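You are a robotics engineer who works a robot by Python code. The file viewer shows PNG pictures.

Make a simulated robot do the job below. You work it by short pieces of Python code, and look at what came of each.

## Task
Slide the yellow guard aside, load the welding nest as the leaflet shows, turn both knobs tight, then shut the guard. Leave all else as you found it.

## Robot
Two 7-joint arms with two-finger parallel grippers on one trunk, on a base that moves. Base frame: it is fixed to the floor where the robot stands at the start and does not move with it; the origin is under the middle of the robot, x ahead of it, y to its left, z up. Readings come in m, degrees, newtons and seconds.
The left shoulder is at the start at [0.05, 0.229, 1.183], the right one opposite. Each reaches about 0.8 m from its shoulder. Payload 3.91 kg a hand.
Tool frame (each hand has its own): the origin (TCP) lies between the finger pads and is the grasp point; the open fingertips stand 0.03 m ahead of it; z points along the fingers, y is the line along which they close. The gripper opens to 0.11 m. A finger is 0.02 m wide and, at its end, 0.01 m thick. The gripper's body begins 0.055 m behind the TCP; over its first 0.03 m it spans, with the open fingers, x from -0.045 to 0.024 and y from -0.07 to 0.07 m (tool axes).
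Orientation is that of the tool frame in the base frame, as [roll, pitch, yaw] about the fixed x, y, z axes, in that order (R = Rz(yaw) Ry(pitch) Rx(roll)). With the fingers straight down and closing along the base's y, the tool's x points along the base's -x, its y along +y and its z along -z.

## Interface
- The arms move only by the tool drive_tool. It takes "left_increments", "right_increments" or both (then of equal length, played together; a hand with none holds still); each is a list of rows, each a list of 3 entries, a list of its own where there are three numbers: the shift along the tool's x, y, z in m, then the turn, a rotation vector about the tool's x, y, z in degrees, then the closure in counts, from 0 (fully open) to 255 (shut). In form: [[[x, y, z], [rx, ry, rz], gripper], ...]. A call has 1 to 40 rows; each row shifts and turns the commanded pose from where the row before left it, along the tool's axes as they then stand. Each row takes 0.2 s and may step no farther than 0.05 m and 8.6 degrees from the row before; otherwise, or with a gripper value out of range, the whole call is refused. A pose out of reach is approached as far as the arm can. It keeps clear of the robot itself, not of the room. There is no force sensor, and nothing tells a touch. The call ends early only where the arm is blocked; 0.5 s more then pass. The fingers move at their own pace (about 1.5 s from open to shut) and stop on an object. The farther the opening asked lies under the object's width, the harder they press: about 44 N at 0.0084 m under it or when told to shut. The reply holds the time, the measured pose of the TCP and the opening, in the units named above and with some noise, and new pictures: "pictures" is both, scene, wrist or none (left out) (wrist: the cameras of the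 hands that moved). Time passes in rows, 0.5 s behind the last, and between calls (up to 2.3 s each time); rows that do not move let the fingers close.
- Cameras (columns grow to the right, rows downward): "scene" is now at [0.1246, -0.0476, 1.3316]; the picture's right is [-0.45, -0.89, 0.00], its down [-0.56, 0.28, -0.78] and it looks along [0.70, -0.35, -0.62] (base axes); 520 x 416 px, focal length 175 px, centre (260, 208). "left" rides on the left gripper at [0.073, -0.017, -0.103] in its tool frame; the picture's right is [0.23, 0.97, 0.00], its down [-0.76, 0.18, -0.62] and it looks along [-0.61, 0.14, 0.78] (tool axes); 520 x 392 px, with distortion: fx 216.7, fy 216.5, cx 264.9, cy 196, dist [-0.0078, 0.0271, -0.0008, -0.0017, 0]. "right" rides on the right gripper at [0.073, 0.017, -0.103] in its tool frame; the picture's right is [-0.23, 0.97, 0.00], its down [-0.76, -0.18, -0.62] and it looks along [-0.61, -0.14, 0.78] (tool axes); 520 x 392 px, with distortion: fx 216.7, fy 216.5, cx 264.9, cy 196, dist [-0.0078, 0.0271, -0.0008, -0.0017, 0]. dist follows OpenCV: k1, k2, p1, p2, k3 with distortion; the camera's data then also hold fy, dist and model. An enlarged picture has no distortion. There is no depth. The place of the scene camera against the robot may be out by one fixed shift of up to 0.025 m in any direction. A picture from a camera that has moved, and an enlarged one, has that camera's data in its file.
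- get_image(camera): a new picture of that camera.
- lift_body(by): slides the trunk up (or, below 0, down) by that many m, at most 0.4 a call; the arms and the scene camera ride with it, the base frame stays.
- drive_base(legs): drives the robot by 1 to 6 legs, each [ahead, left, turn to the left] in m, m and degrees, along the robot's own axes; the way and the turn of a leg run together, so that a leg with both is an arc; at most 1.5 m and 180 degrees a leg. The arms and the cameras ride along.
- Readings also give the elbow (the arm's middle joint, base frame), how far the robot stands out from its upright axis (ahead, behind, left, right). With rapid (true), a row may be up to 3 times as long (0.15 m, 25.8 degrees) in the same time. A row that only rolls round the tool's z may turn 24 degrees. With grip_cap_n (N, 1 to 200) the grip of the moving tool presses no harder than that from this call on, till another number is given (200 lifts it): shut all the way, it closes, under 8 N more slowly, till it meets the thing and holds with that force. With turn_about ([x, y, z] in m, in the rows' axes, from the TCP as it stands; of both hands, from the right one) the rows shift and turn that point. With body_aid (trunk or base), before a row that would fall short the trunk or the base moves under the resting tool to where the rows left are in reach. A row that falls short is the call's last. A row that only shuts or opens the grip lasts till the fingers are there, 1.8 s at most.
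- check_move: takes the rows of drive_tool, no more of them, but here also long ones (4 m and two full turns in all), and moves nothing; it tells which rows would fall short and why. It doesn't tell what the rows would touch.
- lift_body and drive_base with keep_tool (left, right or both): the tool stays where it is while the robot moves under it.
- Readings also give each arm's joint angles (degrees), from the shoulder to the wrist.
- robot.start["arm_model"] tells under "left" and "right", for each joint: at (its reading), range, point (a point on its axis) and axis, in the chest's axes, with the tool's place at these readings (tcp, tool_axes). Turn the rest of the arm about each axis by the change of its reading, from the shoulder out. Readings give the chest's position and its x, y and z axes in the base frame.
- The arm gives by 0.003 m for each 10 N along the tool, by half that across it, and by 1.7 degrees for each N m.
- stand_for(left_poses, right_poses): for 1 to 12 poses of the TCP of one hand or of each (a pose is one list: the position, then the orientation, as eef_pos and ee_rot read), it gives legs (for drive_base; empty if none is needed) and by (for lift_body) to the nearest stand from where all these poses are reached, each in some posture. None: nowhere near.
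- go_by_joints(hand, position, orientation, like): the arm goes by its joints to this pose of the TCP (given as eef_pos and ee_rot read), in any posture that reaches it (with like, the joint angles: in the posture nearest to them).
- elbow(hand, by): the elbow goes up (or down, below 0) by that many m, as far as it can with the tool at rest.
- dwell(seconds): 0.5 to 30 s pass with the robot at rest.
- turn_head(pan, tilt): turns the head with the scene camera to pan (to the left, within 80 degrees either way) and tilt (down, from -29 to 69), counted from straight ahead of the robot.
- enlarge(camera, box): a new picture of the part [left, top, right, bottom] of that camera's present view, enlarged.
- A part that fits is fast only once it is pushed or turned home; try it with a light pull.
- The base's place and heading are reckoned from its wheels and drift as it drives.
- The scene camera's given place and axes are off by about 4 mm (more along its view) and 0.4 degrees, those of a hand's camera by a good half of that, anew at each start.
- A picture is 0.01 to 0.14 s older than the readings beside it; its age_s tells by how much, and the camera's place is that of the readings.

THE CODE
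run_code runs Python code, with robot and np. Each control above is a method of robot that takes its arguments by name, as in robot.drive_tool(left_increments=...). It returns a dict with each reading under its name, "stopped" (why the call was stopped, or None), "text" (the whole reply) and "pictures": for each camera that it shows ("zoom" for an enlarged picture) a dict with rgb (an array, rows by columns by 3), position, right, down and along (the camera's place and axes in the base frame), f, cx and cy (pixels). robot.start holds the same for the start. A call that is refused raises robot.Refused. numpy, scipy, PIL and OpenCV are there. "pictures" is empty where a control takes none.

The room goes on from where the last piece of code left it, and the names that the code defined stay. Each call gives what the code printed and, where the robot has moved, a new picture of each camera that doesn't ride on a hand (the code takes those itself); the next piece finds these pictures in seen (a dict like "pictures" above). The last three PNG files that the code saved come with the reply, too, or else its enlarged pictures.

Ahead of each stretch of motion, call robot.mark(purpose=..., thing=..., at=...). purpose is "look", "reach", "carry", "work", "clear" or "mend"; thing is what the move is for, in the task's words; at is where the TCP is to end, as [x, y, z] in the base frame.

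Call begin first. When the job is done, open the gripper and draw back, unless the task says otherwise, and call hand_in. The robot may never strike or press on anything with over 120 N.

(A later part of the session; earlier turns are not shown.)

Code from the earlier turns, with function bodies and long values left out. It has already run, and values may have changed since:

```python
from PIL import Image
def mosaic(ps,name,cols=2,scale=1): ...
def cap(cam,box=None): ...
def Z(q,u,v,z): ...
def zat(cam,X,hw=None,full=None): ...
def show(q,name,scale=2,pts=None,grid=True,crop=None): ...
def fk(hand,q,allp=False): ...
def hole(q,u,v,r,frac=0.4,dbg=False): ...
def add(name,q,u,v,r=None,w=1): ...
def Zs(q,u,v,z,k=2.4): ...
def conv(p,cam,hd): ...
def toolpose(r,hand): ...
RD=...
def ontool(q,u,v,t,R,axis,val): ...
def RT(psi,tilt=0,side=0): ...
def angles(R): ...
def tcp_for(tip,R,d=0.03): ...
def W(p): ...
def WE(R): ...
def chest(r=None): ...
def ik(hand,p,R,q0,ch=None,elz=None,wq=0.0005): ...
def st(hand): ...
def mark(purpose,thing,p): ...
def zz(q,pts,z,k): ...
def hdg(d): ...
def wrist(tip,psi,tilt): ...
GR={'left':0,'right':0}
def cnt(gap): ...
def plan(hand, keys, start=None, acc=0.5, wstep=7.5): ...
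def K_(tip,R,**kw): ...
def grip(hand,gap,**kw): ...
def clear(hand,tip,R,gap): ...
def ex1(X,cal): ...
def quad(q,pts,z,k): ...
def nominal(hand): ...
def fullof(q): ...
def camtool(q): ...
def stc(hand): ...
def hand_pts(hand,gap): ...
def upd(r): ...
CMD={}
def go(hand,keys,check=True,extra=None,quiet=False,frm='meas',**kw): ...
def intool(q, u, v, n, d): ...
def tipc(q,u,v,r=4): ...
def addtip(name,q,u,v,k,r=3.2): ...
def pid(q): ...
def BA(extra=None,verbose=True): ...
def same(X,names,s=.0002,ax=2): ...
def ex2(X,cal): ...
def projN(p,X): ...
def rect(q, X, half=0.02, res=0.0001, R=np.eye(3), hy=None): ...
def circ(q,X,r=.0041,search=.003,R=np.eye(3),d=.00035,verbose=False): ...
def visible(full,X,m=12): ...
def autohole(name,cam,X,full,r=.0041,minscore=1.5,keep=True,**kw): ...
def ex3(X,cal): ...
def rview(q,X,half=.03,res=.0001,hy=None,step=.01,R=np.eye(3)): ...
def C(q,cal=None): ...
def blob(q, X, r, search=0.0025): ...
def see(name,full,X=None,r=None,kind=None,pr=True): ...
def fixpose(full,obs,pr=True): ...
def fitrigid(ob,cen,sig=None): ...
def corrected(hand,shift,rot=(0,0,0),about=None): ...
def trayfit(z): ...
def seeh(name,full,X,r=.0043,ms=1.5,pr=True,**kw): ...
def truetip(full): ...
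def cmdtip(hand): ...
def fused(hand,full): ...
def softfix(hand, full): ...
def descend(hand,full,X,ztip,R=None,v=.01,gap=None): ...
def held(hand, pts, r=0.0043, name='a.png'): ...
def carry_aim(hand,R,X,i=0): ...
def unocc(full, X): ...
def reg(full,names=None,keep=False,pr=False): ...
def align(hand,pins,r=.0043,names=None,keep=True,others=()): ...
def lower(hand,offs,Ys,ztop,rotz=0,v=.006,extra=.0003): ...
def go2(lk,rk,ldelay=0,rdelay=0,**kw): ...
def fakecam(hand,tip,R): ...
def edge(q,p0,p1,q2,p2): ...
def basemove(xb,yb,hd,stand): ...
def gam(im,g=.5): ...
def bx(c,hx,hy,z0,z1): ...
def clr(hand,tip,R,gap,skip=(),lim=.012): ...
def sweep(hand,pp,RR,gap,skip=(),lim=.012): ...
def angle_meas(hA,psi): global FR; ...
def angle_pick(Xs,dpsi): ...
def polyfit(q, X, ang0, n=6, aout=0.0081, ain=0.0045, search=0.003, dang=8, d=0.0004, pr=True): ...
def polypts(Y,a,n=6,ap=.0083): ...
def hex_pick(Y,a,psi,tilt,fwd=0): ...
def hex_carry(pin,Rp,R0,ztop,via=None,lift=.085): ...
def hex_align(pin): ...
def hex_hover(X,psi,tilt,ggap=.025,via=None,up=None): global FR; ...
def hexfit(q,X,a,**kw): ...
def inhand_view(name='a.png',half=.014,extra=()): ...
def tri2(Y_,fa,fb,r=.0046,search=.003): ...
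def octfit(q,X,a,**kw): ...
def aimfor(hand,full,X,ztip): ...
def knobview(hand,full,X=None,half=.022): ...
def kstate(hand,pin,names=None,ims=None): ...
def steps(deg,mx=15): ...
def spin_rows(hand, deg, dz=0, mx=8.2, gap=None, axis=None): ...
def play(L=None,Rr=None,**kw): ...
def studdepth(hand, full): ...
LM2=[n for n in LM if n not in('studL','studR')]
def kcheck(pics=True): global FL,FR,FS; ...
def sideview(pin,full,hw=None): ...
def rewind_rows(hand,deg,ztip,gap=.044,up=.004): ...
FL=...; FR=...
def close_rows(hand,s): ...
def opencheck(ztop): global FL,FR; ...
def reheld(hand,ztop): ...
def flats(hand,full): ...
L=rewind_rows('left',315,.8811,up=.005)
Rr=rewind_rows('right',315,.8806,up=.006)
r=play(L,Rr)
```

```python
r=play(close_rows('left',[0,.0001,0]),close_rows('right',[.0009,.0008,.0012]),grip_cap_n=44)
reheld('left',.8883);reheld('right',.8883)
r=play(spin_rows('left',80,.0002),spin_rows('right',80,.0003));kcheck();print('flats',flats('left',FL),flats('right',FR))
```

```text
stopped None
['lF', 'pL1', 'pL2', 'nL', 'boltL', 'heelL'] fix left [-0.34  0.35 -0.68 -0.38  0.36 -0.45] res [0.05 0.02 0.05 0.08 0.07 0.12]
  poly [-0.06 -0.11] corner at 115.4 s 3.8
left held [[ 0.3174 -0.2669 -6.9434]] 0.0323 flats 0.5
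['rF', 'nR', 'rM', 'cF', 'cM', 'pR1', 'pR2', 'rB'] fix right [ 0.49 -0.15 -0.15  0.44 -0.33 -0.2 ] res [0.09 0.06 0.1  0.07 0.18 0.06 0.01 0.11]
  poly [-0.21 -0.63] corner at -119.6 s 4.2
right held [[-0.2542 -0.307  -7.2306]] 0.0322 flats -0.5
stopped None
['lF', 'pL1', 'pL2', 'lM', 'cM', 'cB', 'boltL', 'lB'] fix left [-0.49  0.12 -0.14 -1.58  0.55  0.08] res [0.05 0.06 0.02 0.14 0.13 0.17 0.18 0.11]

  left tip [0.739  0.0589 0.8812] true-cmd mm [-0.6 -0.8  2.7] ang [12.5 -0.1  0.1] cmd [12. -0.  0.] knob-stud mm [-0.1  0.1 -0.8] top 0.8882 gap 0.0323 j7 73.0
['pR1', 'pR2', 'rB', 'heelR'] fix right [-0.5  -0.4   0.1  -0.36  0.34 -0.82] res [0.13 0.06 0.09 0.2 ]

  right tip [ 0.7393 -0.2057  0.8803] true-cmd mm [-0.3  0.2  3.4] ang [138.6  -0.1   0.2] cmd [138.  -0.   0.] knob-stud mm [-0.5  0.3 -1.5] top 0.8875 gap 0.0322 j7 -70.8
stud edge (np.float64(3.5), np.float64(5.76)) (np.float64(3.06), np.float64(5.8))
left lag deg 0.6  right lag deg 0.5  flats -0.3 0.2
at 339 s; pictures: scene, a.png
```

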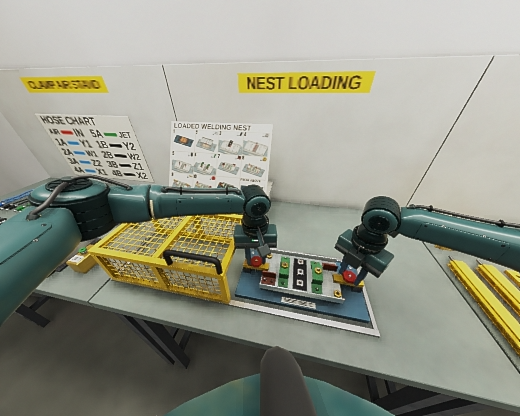

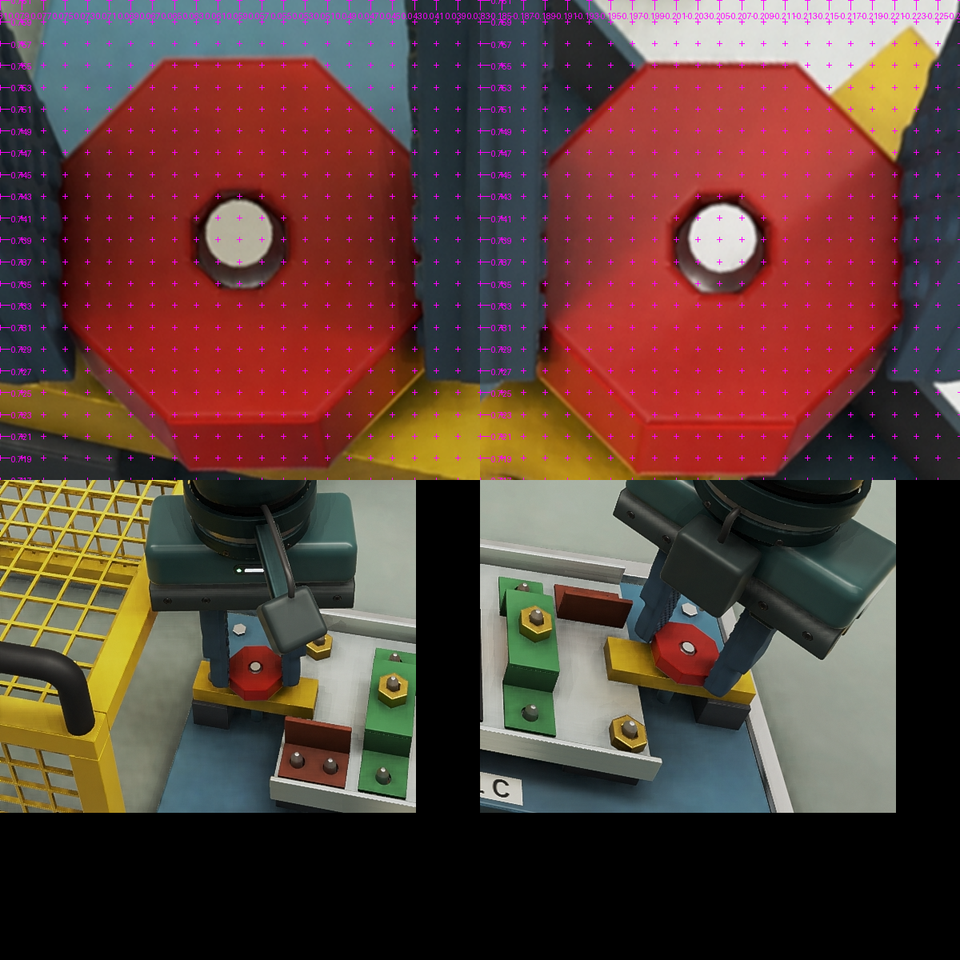

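```python
r=play(spin_rows('left',75,.0001),spin_rows('right',75,0));kcheck();print('flats',flats('left',FL),flats('right',FR))
```

```text
stopped None
['lF', 'pL1', 'pL2', 'nL', 'boltL', 'heelL'] fix left [ 0.88 -1.48 -0.45 -0.5   0.32  0.27] res [0.01 0.04 0.01 0.04 0.18 0.17]

  left tip [0.7392 0.0585 0.8809] true-cmd mm [-0.5 -0.7  2.5] ang [-62.7  -0.1   0.1] cmd [-63.  -0.   0.] knob-stud mm [-0.   0.1 -1.2] top 0.8878 gap 0.0323 j7 -2.1
['rF', 'nR', 'pR1', 'heelR'] fix right [ 0.07 -0.26 -0.17 -0.24  0.22 -0.36] res [0.03 0.05 0.13 0.05]

  right tip [ 0.7397 -0.2052  0.8799] true-cmd mm [0.5 0.4 3. ] ang [63.2 -0.   0.1] cmd [63. -0.  0.] knob-stud mm [ 0.3  0.5 -1.8] top 0.8872 gap 0.0322 j7 4.0
stud edge (np.float64(3.66), np.float64(5.76)) (np.float64(3.22), np.float64(5.8))
left lag deg 0.4  right lag deg 0.2  flats -0.1 0.1
at 342 s; pictures: scene, a.png
```

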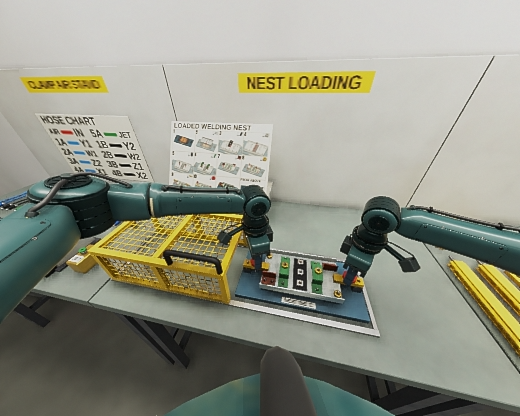

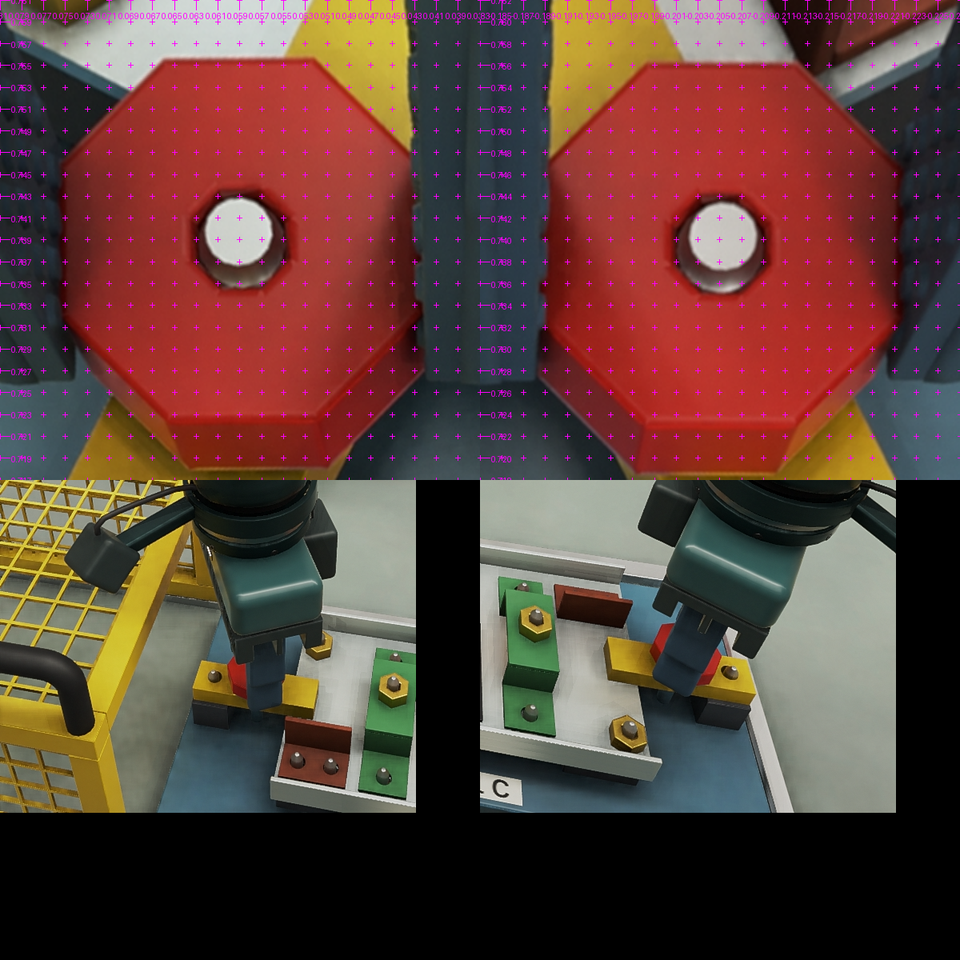

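```python
r=play(spin_rows('left',40,0,mx=7),spin_rows('right',40,0,mx=7));kcheck();print('flats',flats('left',FL),flats('right',FR))
```

```text
stopped None
[] 
  left tip [0.7394 0.0593 0.8811] true-cmd mm [-0.2  0.3  2.7] ang [-101.7   -0.2   -0. ] cmd [-103.   -0.    0.] knob-stud mm [ 0.3  1.2 -0.9] top 0.888 gap 0.0323 j7 -41.0
['rF', 'nR', 'cF', 'boltL', 'heelR'] fix right [ 1.14 -0.6  -0.64 -0.01 -0.71  0.26] res [0.13 0.22 0.12 0.06 0.2 ]

  right tip [ 0.7398 -0.2052  0.8803] true-cmd mm [0.6 0.  3.4] ang [24.2 -0.1 -0.1] cmd [23. -0.  0.] knob-stud mm [ 0.4  0.2 -1.5] top 0.8875 gap 0.0322 j7 42.6
stud edge (np.float64(3.7), np.float64(5.84)) (np.float64(3.26), np.float64(5.77))
left lag deg 1.4  right lag deg 1.3  flats -0.2 -0.2
at 344 s; pictures: scene, a.png
```

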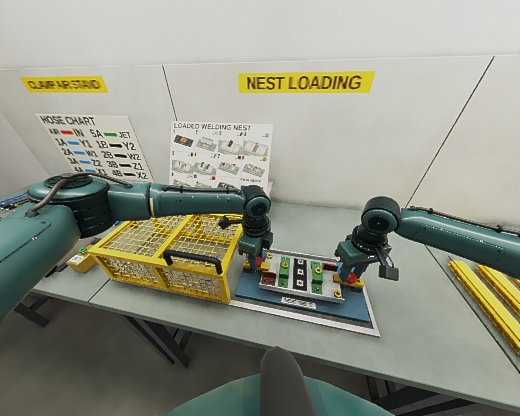

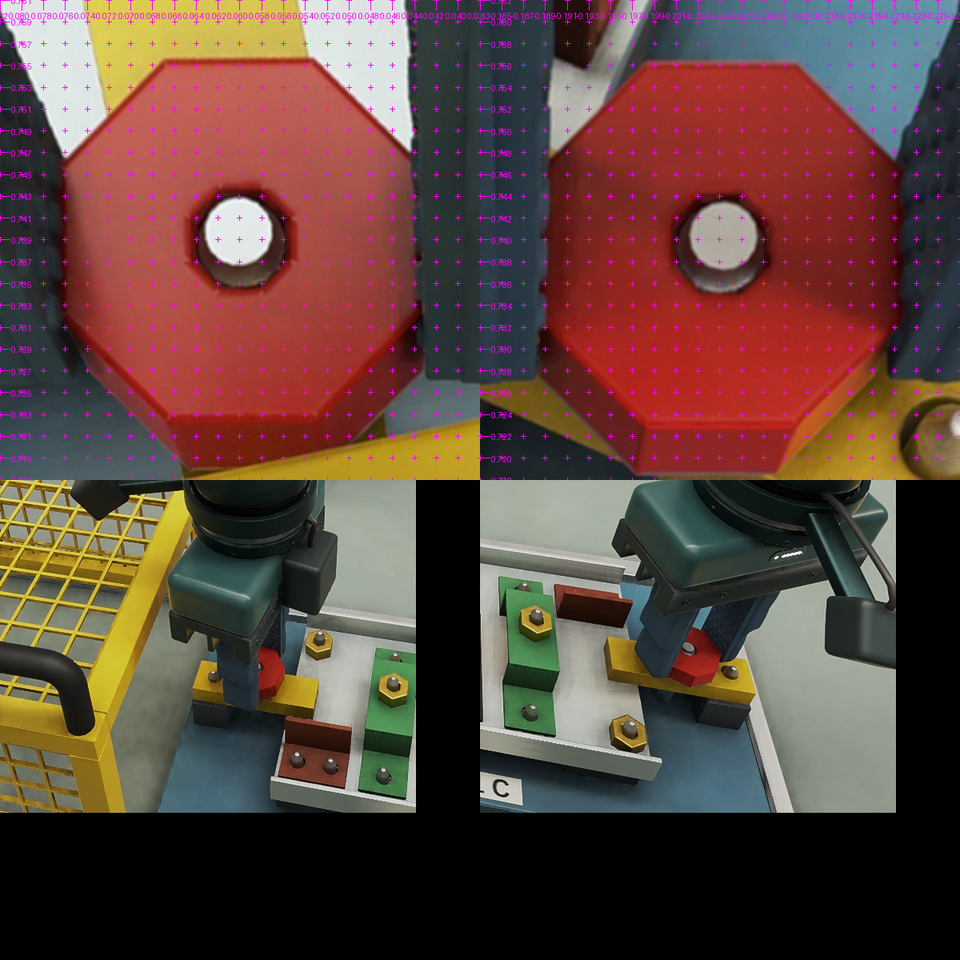

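```python
r=play(spin_rows('left',12,0,mx=4),spin_rows('right',12,0,mx=4));kcheck();print('flats',flats('left',FL),flats('right',FR))
```

```text
stopped None
['nL'] fix left [ 0.42 -0.22  0.27 -0.21 -0.23  0.13] res [0.03]

  left tip [0.7389 0.0589 0.8815] true-cmd mm [-0.6 -0.1  3.1] ang [-113.5   -0.1   -0.1] cmd [-115.   -0.    0.] knob-stud mm [-0.1  0.7 -0.5] top 0.8885 gap 0.0323 j7 -53.1
['rF', 'nR', 'rM', 'cF', 'cM', 'lB', 'rB'] fix right [-0.62 -0.85  0.58  0.31 -0.03  1.06] res [0.09 0.1  0.1  0.07 0.11 0.12 0.03]

  right tip [ 0.7399 -0.2053  0.8801] true-cmd mm [ 0.6 -0.1  3.2] ang [12.4  0.2  0. ] cmd [11. -0.  0.] knob-stud mm [ 0.4 -0.  -1.7] top 0.8874 gap 0.0322 j7 54.8
stud edge (np.float64(3.7), np.float64(5.8)) (np.float64(3.42), np.float64(5.8))
left lag deg 1.5  right lag deg 1.4  flats 0.1 0.6
at 345 s; pictures: scene, a.png
```

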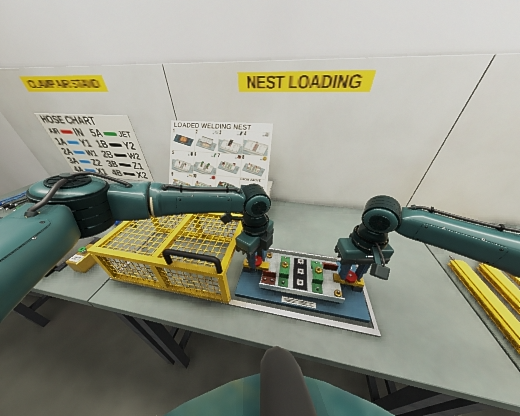

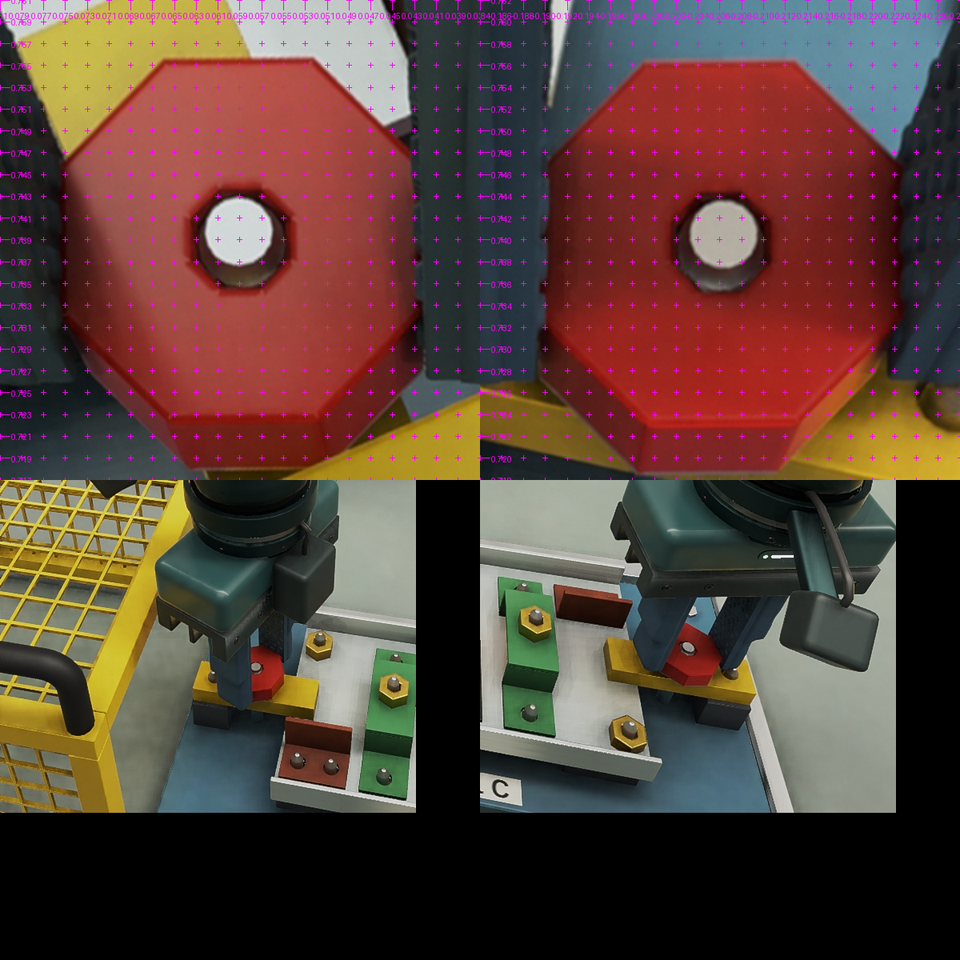

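```python
r=play(spin_rows('left',15,0,mx=4),spin_rows('right',15,0,mx=4));kcheck();print('flats',flats('left',FL),flats('right',FR))
```

```text
stopped None
['nL', 'lB'] fix left [-0.85 -0.17 -0.25  0.17  0.35 -0.11] res [0.13 0.1 ]

  left tip [0.7391 0.0577 0.8802] true-cmd mm [-0.2 -1.3  1.8] ang [-128.2   -0.    -0.1] cmd [-130.   -0.    0.] knob-stud mm [ 0.3 -0.4 -1.8] top 0.8871 gap 0.0323 j7 -67.5
['rF', 'nR', 'rM', 'cF', 'cM', 'cB', 'rB'] fix right [ 0.53 -1.83  0.08  0.05 -0.44  0.26] res [0.09 0.12 0.25 0.04 0.14 0.12 0.05]

  right tip [ 0.7396 -0.2054  0.8805] true-cmd mm [ 0.3 -0.2  3.6] ang [-2.1  0.2 -0. ] cmd [-4. -0.  0.] knob-stud mm [ 0.1 -0.1 -1.3] top 0.8877 gap 0.0324 j7 69.2
stud edge (np.float64(3.58), np.float64(5.8)) (np.float64(3.7), np.float64(5.8))
left lag deg 2.0  right lag deg 1.9  flats 1.3 2.1
at 346 s; pictures: scene, a.png
```

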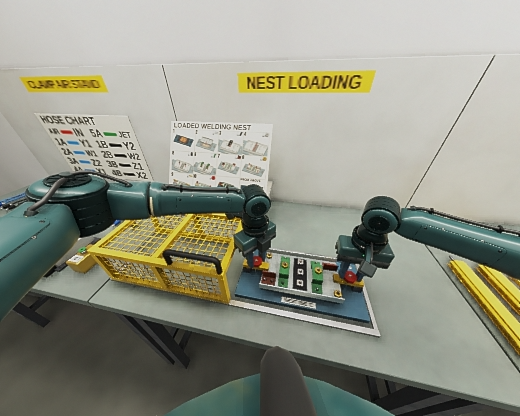

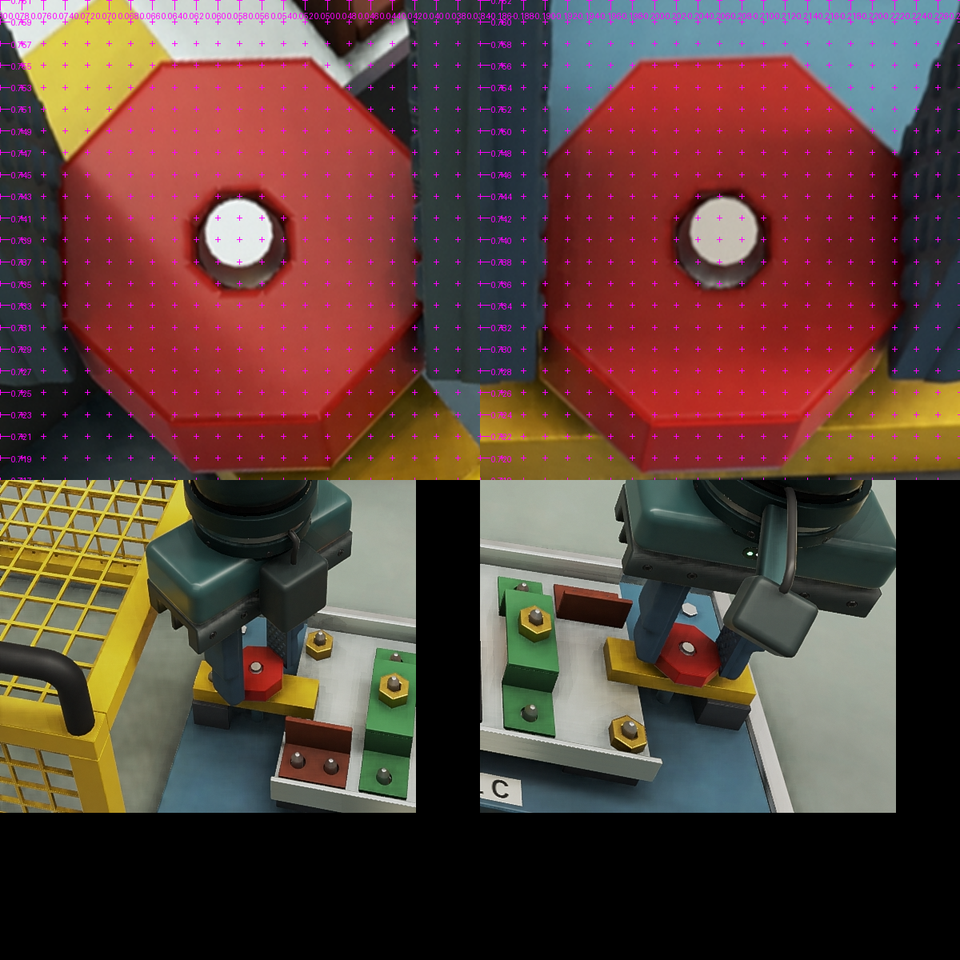

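```python
def kang(hand,full): return round(angles(truetip(full)[1])[0]+flats(hand,full),1)
k0=(kang('left',FL),kang('right',FR))
r=play(spin_rows('left',12,0,mx=4),spin_rows('right',12,0,mx=4));kcheck();print('flats',flats('left',FL),flats('right',FR),'knob angle',k0,'->',kang('left',FL),kang('right',FR))
```

```text
stopped None
['pL1', 'nL', 'boltL', 'lB', 'heelL'] fix left [ 0.23 -1.06 -0.06 -0.08 -0.46 -0.33] res [0.16 0.16 0.04 0.08 0.13]

  left tip [0.7386 0.0578 0.8807] true-cmd mm [-0.6 -1.2  2.3] ang [-139.8   -0.1   -0.1] cmd [-142.   -0.    0.] knob-stud mm [-0.2 -0.4 -1.4] top 0.8876 gap 0.0326 j7 -79.2
['rF', 'nR', 'rM', 'cM', 'cB', 'pR2', 'rB'] fix right [ 0.19 -1.16 -0.52  0.54  0.31 -0.6 ] res [0.09 0.11 0.12 0.18 0.19 0.58 0.08]

  right tip [ 0.7397 -0.2052  0.8801] true-cmd mm [ 0.3 -0.2  3.2] ang [-14.    0.1  -0. ] cmd [-16.  -0.   0.] knob-stud mm [ 0.1 -0.  -1.7] top 0.8873 gap 0.0323 j7 80.9
stud edge (np.float64(3.3), np.float64(5.76)) (np.float64(3.82), np.float64(5.8))
left lag deg 2.2  right lag deg 2.0  flats 3.4 3.0 knob angle (np.float64(-126.8), np.float64(0.0)) -> -136.5 -10.8
at 348 s; pictures: scene, a.png
```

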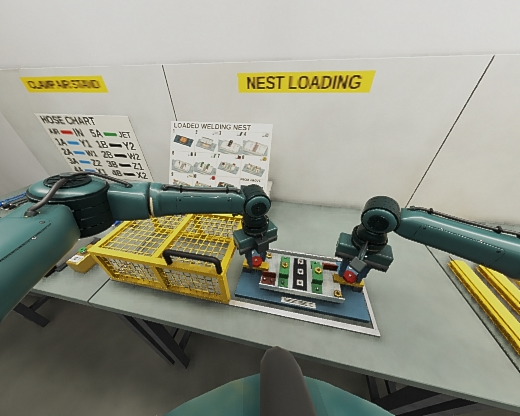

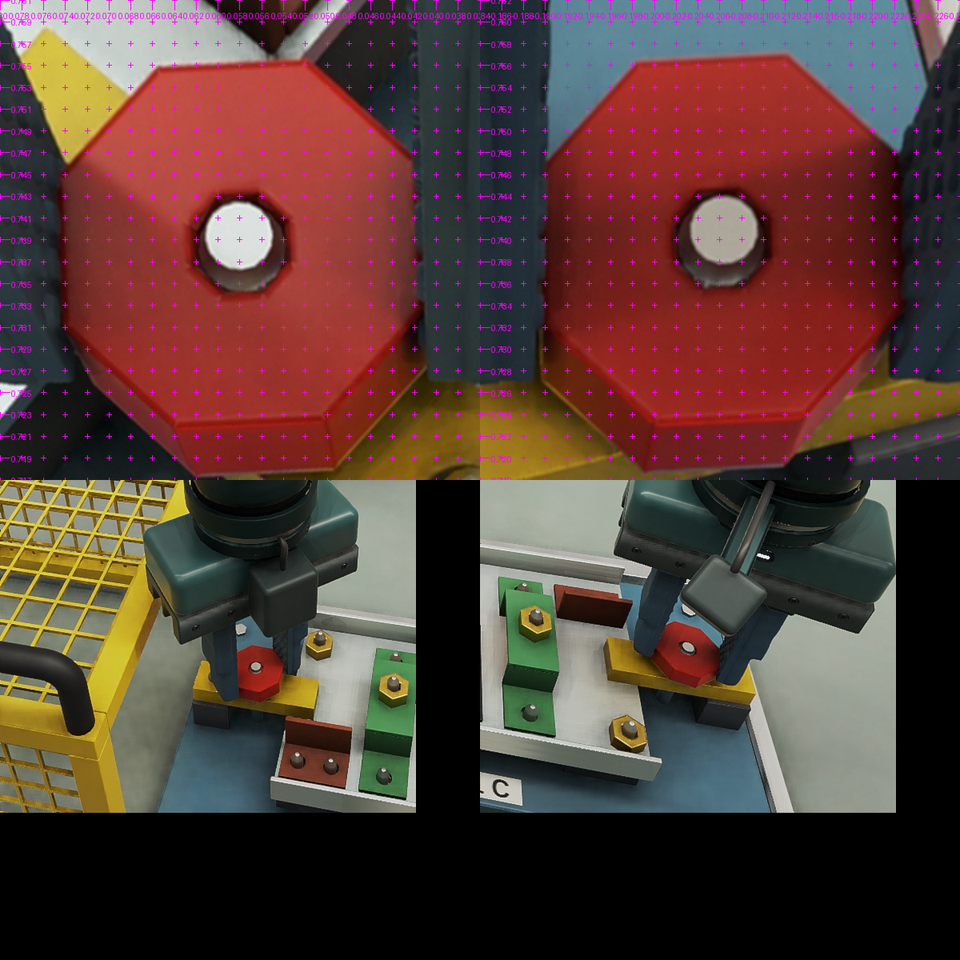

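```python
k0=(kang('left',FL),kang('right',FR))
r=play(spin_rows('left',12,0,mx=4),spin_rows('right',12,0,mx=4));kcheck();print('flats',flats('left',FL),flats('right',FR),'knob angle',k0,'->',kang('left',FL),kang('right',FR))
```

```text
stopped None
['pL1', 'nL', 'cB', 'boltL', 'pR1', 'lB', 'rB', 'heelL'] fix left [-0.44 -1.77  0.27  0.53  0.18  2.4 ] res [0.14 0.14 0.2  0.16 0.14 0.14 0.11 0.42]

  left tip [0.739  0.058  0.8809] true-cmd mm [-0.1 -1.   2.5] ang [-152.2    0.2   -0.4] cmd [-154.   -0.    0.] knob-stud mm [ 0.4 -0.1 -1.2] top 0.8878 gap 0.0344 j7 -92.0
['nR', 'rM', 'cB', 'pR1', 'pR2', 'rB'] fix right [ 0.67 -0.83 -0.37  0.2  -0.21  0.64] res [0.19 0.2  0.15 0.13 0.08 0.01]

  right tip [ 0.7389 -0.2048  0.8805] true-cmd mm [-0.5  0.3  3.6] ang [-26.   -0.1  -0.1] cmd [-28.  -0.   0.] knob-stud mm [-0.7  0.4 -1.3] top 0.8878 gap 0.0346 j7 92.6
stud edge (np.float64(3.82), np.float64(5.76)) (np.float64(4.54), np.float64(5.8))
left lag deg 1.7  right lag deg 2.0  flats 15.1 14.3 knob angle (np.float64(-136.2), np.float64(-11.1)) -> -137.2 -11.7
at 349 s; pictures: scene, a.png
```

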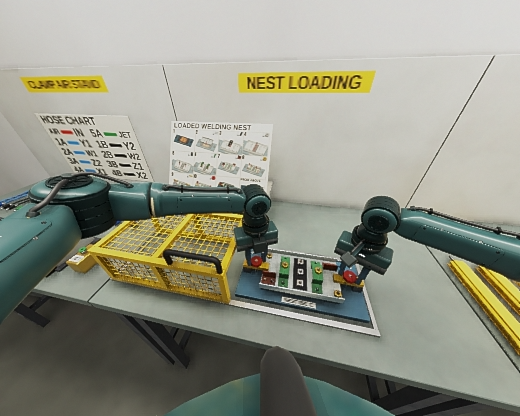

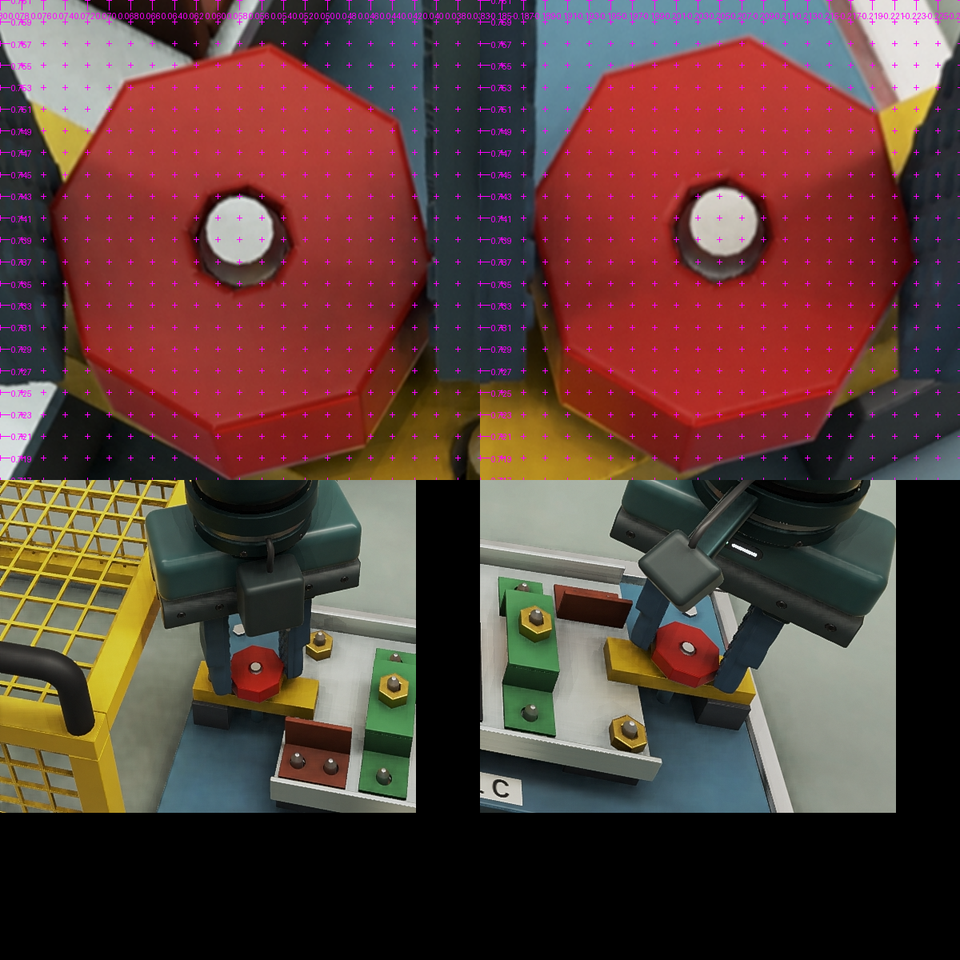

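```python
gl=cmdtip('left');gr=cmdtip('right');Rl=CMD['left'][1];Rr_=CMD['right'][1]
mark('clear','red knobs',tcp_for(gl+[0,0,.1],Rl))
g=int(cnt(.040));r=upd(robot.drive_tool(left_increments=[[[0,0,0],[0,0,0],g]],right_increments=[[[0,0,0],[0,0,0],g]]));GR['left']=GR['right']=g;st('left');st('right')
RH=RT(-89.7,0);hvH=np.array([.6335,.175,1.035])
lk=[K_(gl+[0,0,.03],Rl,v=.015,blend=.01),K_(gl+[0,.005,.175],Rl,blend=.04),K_(hvH+[0,0,.02],RH,blend=.015),K_(hvH,RH,v=.02)]
rk=[K_(gr+[0,0,.03],Rr_,v=.015,blend=.01),K_(gr+[0,-.01,.10],Rr_,blend=.04),K_([.69,-.43,1.03],RT(-10,10))]
rows,pp,RR=plan('left',lk,start=CMD['left']);print(len(rows));sweep('left',pp,RR,.040,lim=.012,skip=('studL','strapL'))
mark('reach','yellow guard',tcp_for(hvH,RH))
r=go2(lk,rk)
if r:
    FS=cap('scene');reg(FS,LM2);FL=cap('left');softfix('left',FL);FR=cap('right')
    NCq=np.array([.7393,-.0737,.87]);q=zat('scene',NCq,85,FS)
    Image.fromarray(q['rgb']).resize((1300,1040),Image.LANCZOS).save('a.png');mosaic([FL,FR],'b.png')
```

```text
left tip [0.7392 0.0578 0.8821] psi,tilt,side [-153.3   -0.1    0.3] gap 0.0404 q [87.4, 16.0, -101.1, 87.4, 87.8, -77.8, -92.8] elbow [0.58  0.304 1.164] stopped None
right tip [ 0.7386 -0.2048  0.8808] psi,tilt,side [-27.6  -0.2  -0.1] gap 0.0402 q [62.4, 54.5, -71.6, 112.6, 73.9, -92.0, 94.2] elbow [ 0.608 -0.473  1.099] stopped None
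17
0 {'guard': 0.001, 'heelL': 0.002}
1 {'guard': 0.01, 'heelL': 0.011}
aim [0.6335 0.175  1.035 ]
left tip [0.6322 0.1732 1.0394] psi,tilt,side [-89.3   0.3  -0.1] gap 0.0404 q [107.7, 45.5, -95.7, 118.0, 104.3, -90.2, -28.6] elbow [0.47  0.424 1.254] stopped None
aim [ 0.69 -0.43  1.03]
right tip [ 0.6908 -0.4293  1.0339] psi,tilt,side [-10.    9.9   0.1] gap 0.0402 q [71.6, 102.4, -60.3, 124.4, 93.0, -90.3, 44.4] elbow [ 0.4   -0.578  1.209] stopped None
['lF', 'rF', 'pL1', 'pL2', 'nR', 'lM', 'rM', 'nL', 'cF', 'cM', 'cB', 'boltL', 'lB', 'rB', 'heelL', 'heelR'] fix scene [-0.07  0.04  0.18 -0.06 -0.84 -0.05] res [0.06 0.09 0.08 0.07 0.06 0.06 0.04 0.17 0.09 0.17 0.12 0.14 0.05 0.08 0.08 0.03]
at 354 s; pictures: scene, a.png, b.png
```

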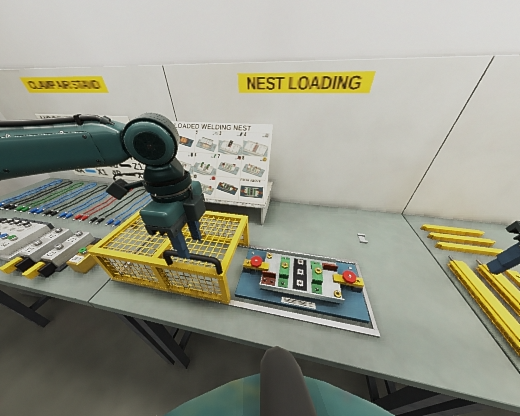

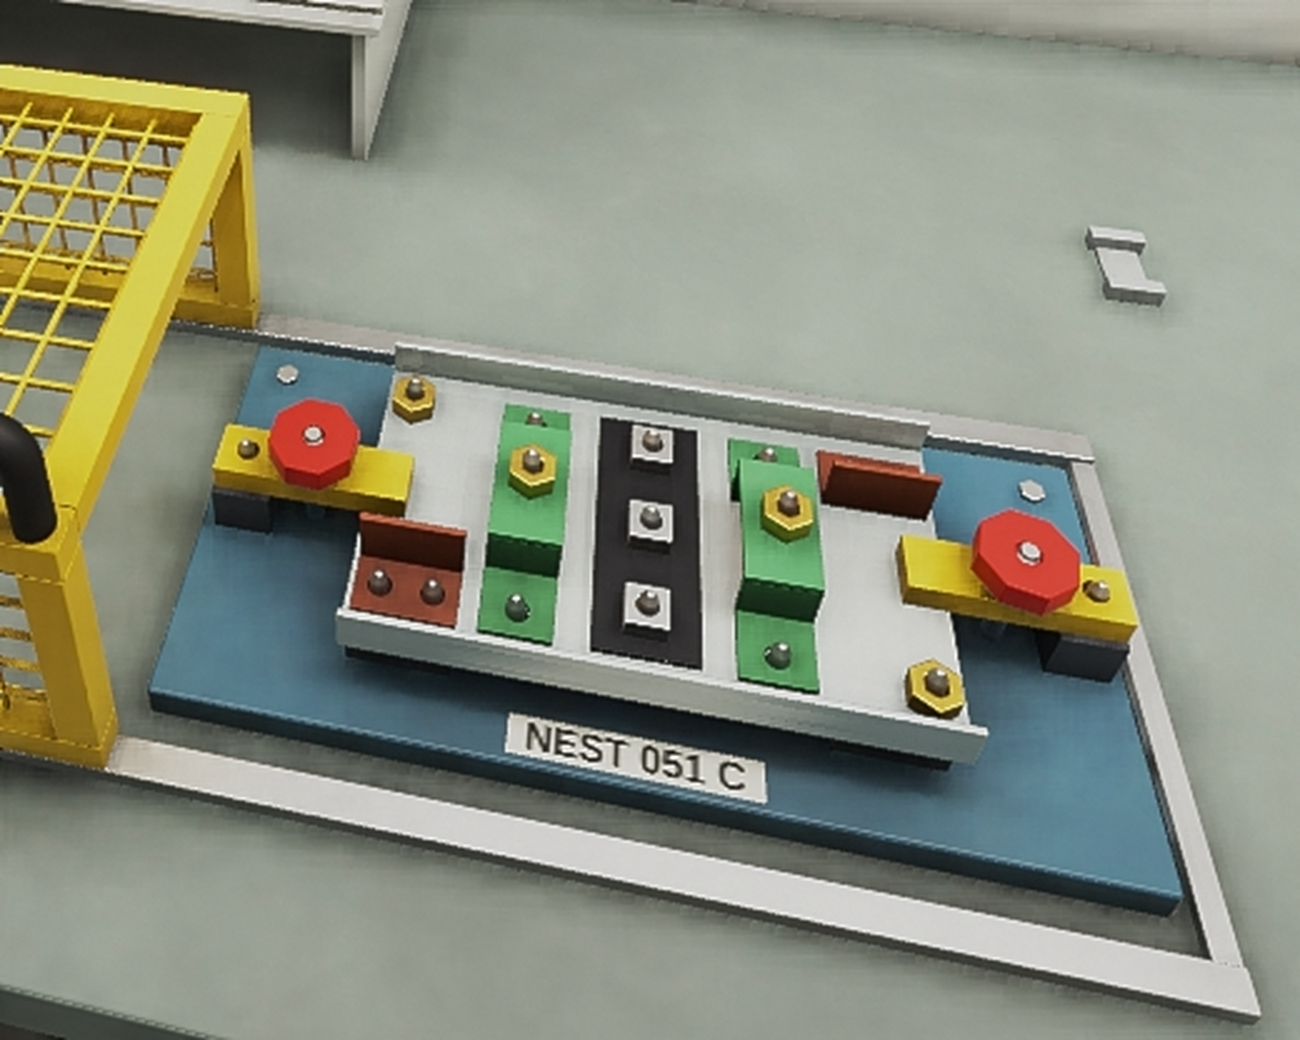

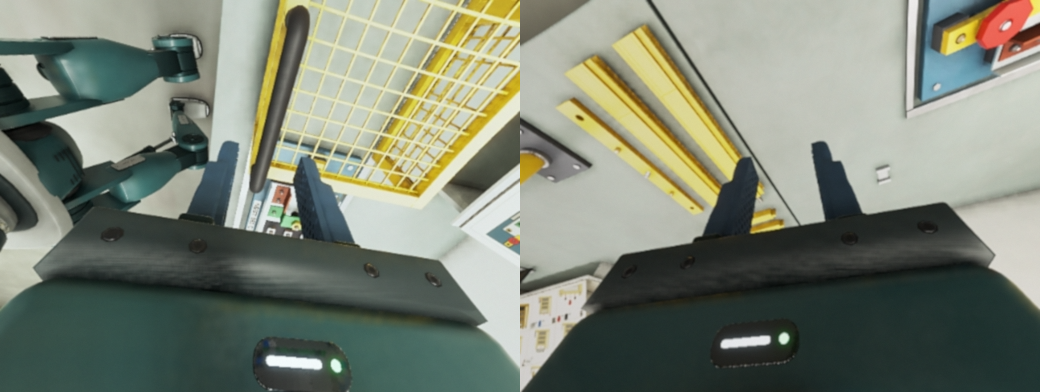

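```python
def px(u,v): return (u/2.5-.5+.2,v/2.5-.5+.2)
for n,(u,v),z in (('rail FR front',(1262,1015),.828),('rail FR back',(1245,967),.828),('rail BR back',(1089,436),.828),('rail BR front',(1096,459),.828),('guard foot front',(107,768),.828),('guard foot inner',(119,738),.828),('guard foot back',(259,316),.828),('guard top back',(247,93),.9624),('cross in',(1211,957),.828)):
    print(n,Z(q,*px(u,v),z))
softfix('right',FR)
qa=zat('right',np.array([.74,-.2056,.876]),45,FR)
Xh=np.array([.6335,.18,1.004]);qh=zat('left',Xh,90,FL);qs_=zat('scene',Xh,full=FS)
pts=[Xh+[0,d,0] for d in(-.04,0,.04)]
mosaic([qa,show(qh,None,1,pts=pts),show(qs_,None,1,pts=pts),zat('scene',np.array([1.07,.17,1.0]),30,FS)],'a.png',scale=1.3)
print(truetip(FL)[0])
```

```text
rail FR front [ 0.6287 -0.2687  0.828 ]
rail FR back [ 0.6419 -0.2679  0.828 ]
rail BR back [ 0.852  -0.2686  0.828 ]
rail BR front [ 0.8396 -0.2686  0.828 ]
guard foot front [0.628  0.1111 0.828 ]
guard foot inner [0.6391 0.1104 0.828 ]
guard foot back [0.848  0.1118 0.828 ]
guard top back [0.8537 0.1128 0.9624]
cross in [ 0.6427 -0.2581  0.828 ]
[0.6328 0.174  1.0381]
at 354 s; pictures: a.png
```

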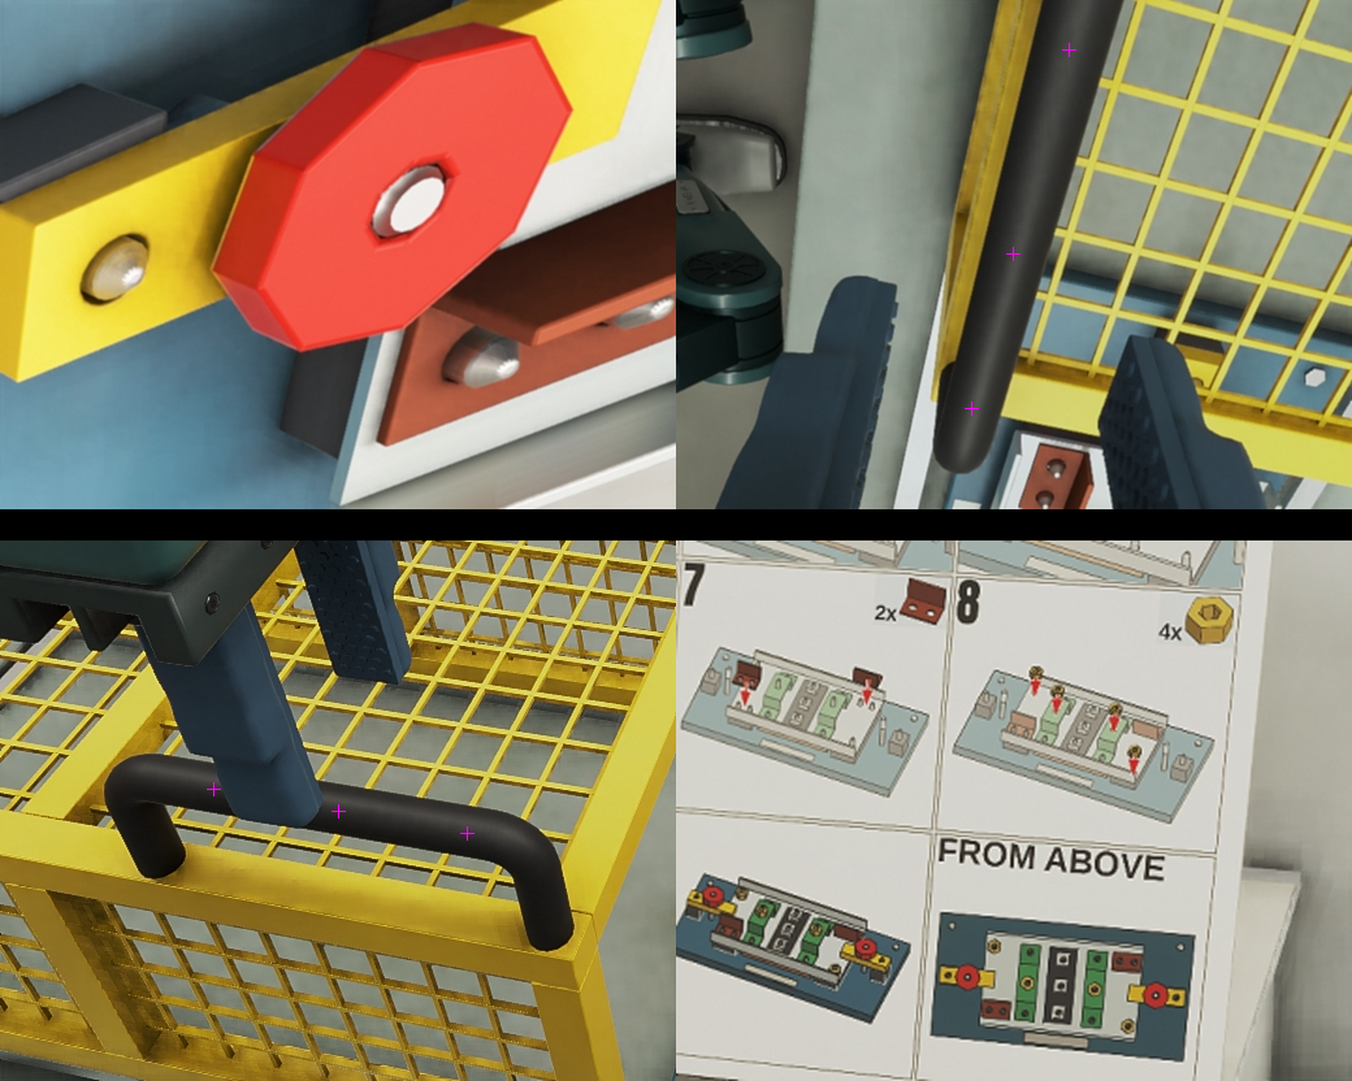

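```python
aH=aimfor('left',FL,[.6335,.175],.977)
r=go('left',[K_(aH,RH,v=.02,gap=.034)],frm='cmd');grip('left',0,grip_cap_n=30)
if r and RD['left_finger_gap']>.009:
    g0=cmdtip('left');dirn=np.array([np.sin(np.radians(.2)),-np.cos(np.radians(.2)),0]);end=g0+dirn*.378
    mark('work','yellow guard',tcp_for(end,RH))
    r=go('left',[K_(g0+dirn*.35,RH,v=.028,blend=0),K_(end,RH,v=.006)],frm='cmd')
    FS=cap('scene');Xe=np.array([.6287,-.2685,.828]);q=zat('scene',Xe,full=FS)
    mosaic([show(q,None,1,pts=[Xe]),cap('left')],'a.png',scale=1.4)
```

```text
4 rows; aim [0.6342 0.176  0.9739]
left tip [0.633  0.1732 0.9774] psi,tilt,side [-89.3   0.3  -0.1] gap 0.0342 q [101.9, 45.6, -101.1, 119.8, 96.3, -83.6, -27.6] elbow [0.474 0.427 1.229] stopped None
   by camera [0.6323 0.1735 0.9769] [-89.31   0.23  -0.14]
left tip [0.6337 0.1736 0.9785] psi,tilt,side [-89.5   0.2  -0.1] gap 0.0138 q [101.9, 45.5, -101.0, 119.6, 96.2, -83.7, -27.9] elbow [0.475 0.429 1.224] stopped None
19 rows; aim [ 0.6355 -0.202   0.9739]
left tip [ 0.6346 -0.2009  0.9772] psi,tilt,side [-89.6  -0.3  -0.4] gap 0.0138 q [91.1, -23.6, -88.2, 72.8, 91.0, -92.0, -4.6] elbow [0.587 0.093 1.186] stopped None
   by camera [ 0.6343 -0.2006  0.9767] [-89.77  -0.32  -0.27]
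at 361 s; pictures: scene, a.png
```

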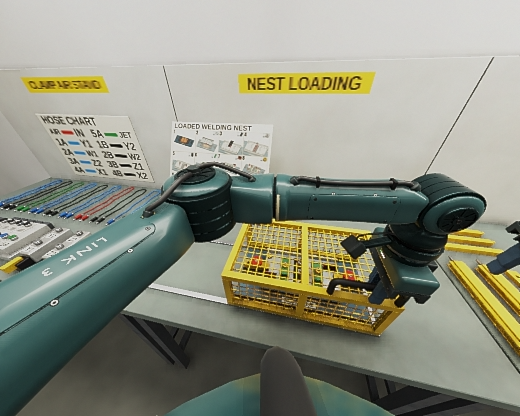

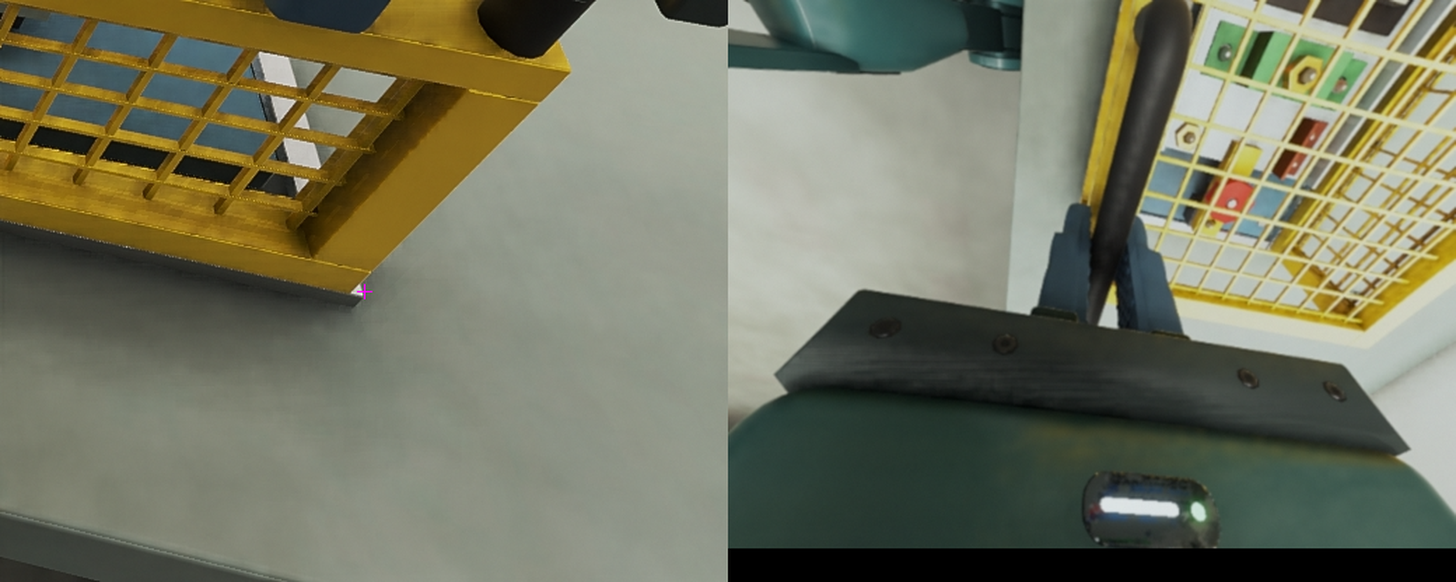

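```python
print(Z(q,351/1.4-.5,293/1.4-.5,.828),Z(q,366/1.4-.5,295/1.4-.5,.828))
qb0=zat('scene',Xe,15,FS)
g1=cmdtip('left');r=go('left',[K_(g1+dirn*.005,RH,v=.002)],frm='cmd')
FS=cap('scene');qb1=zat('scene',Xe,15,FS);mosaic([show(qb0,None,1,pts=[Xe]),show(qb1,None,1,pts=[Xe])],'a.png',scale=1.3)
```

```text
[ 0.6276 -0.2646  0.828 ] [ 0.6279 -0.2686  0.828 ]
3 rows; aim [ 0.6355 -0.207   0.9739]
left tip [ 0.6348 -0.201   0.9772] psi,tilt,side [-89.5  -0.1  -0.1] gap 0.0138 q [91.1, -23.5, -88.2, 73.0, 90.8, -91.9, -4.3] elbow [0.587 0.093 1.186] stopped None
   by camera [ 0.6345 -0.2005  0.9762] [-89.58  -0.22  -0.25]
at 362 s; pictures: scene, a.png
```

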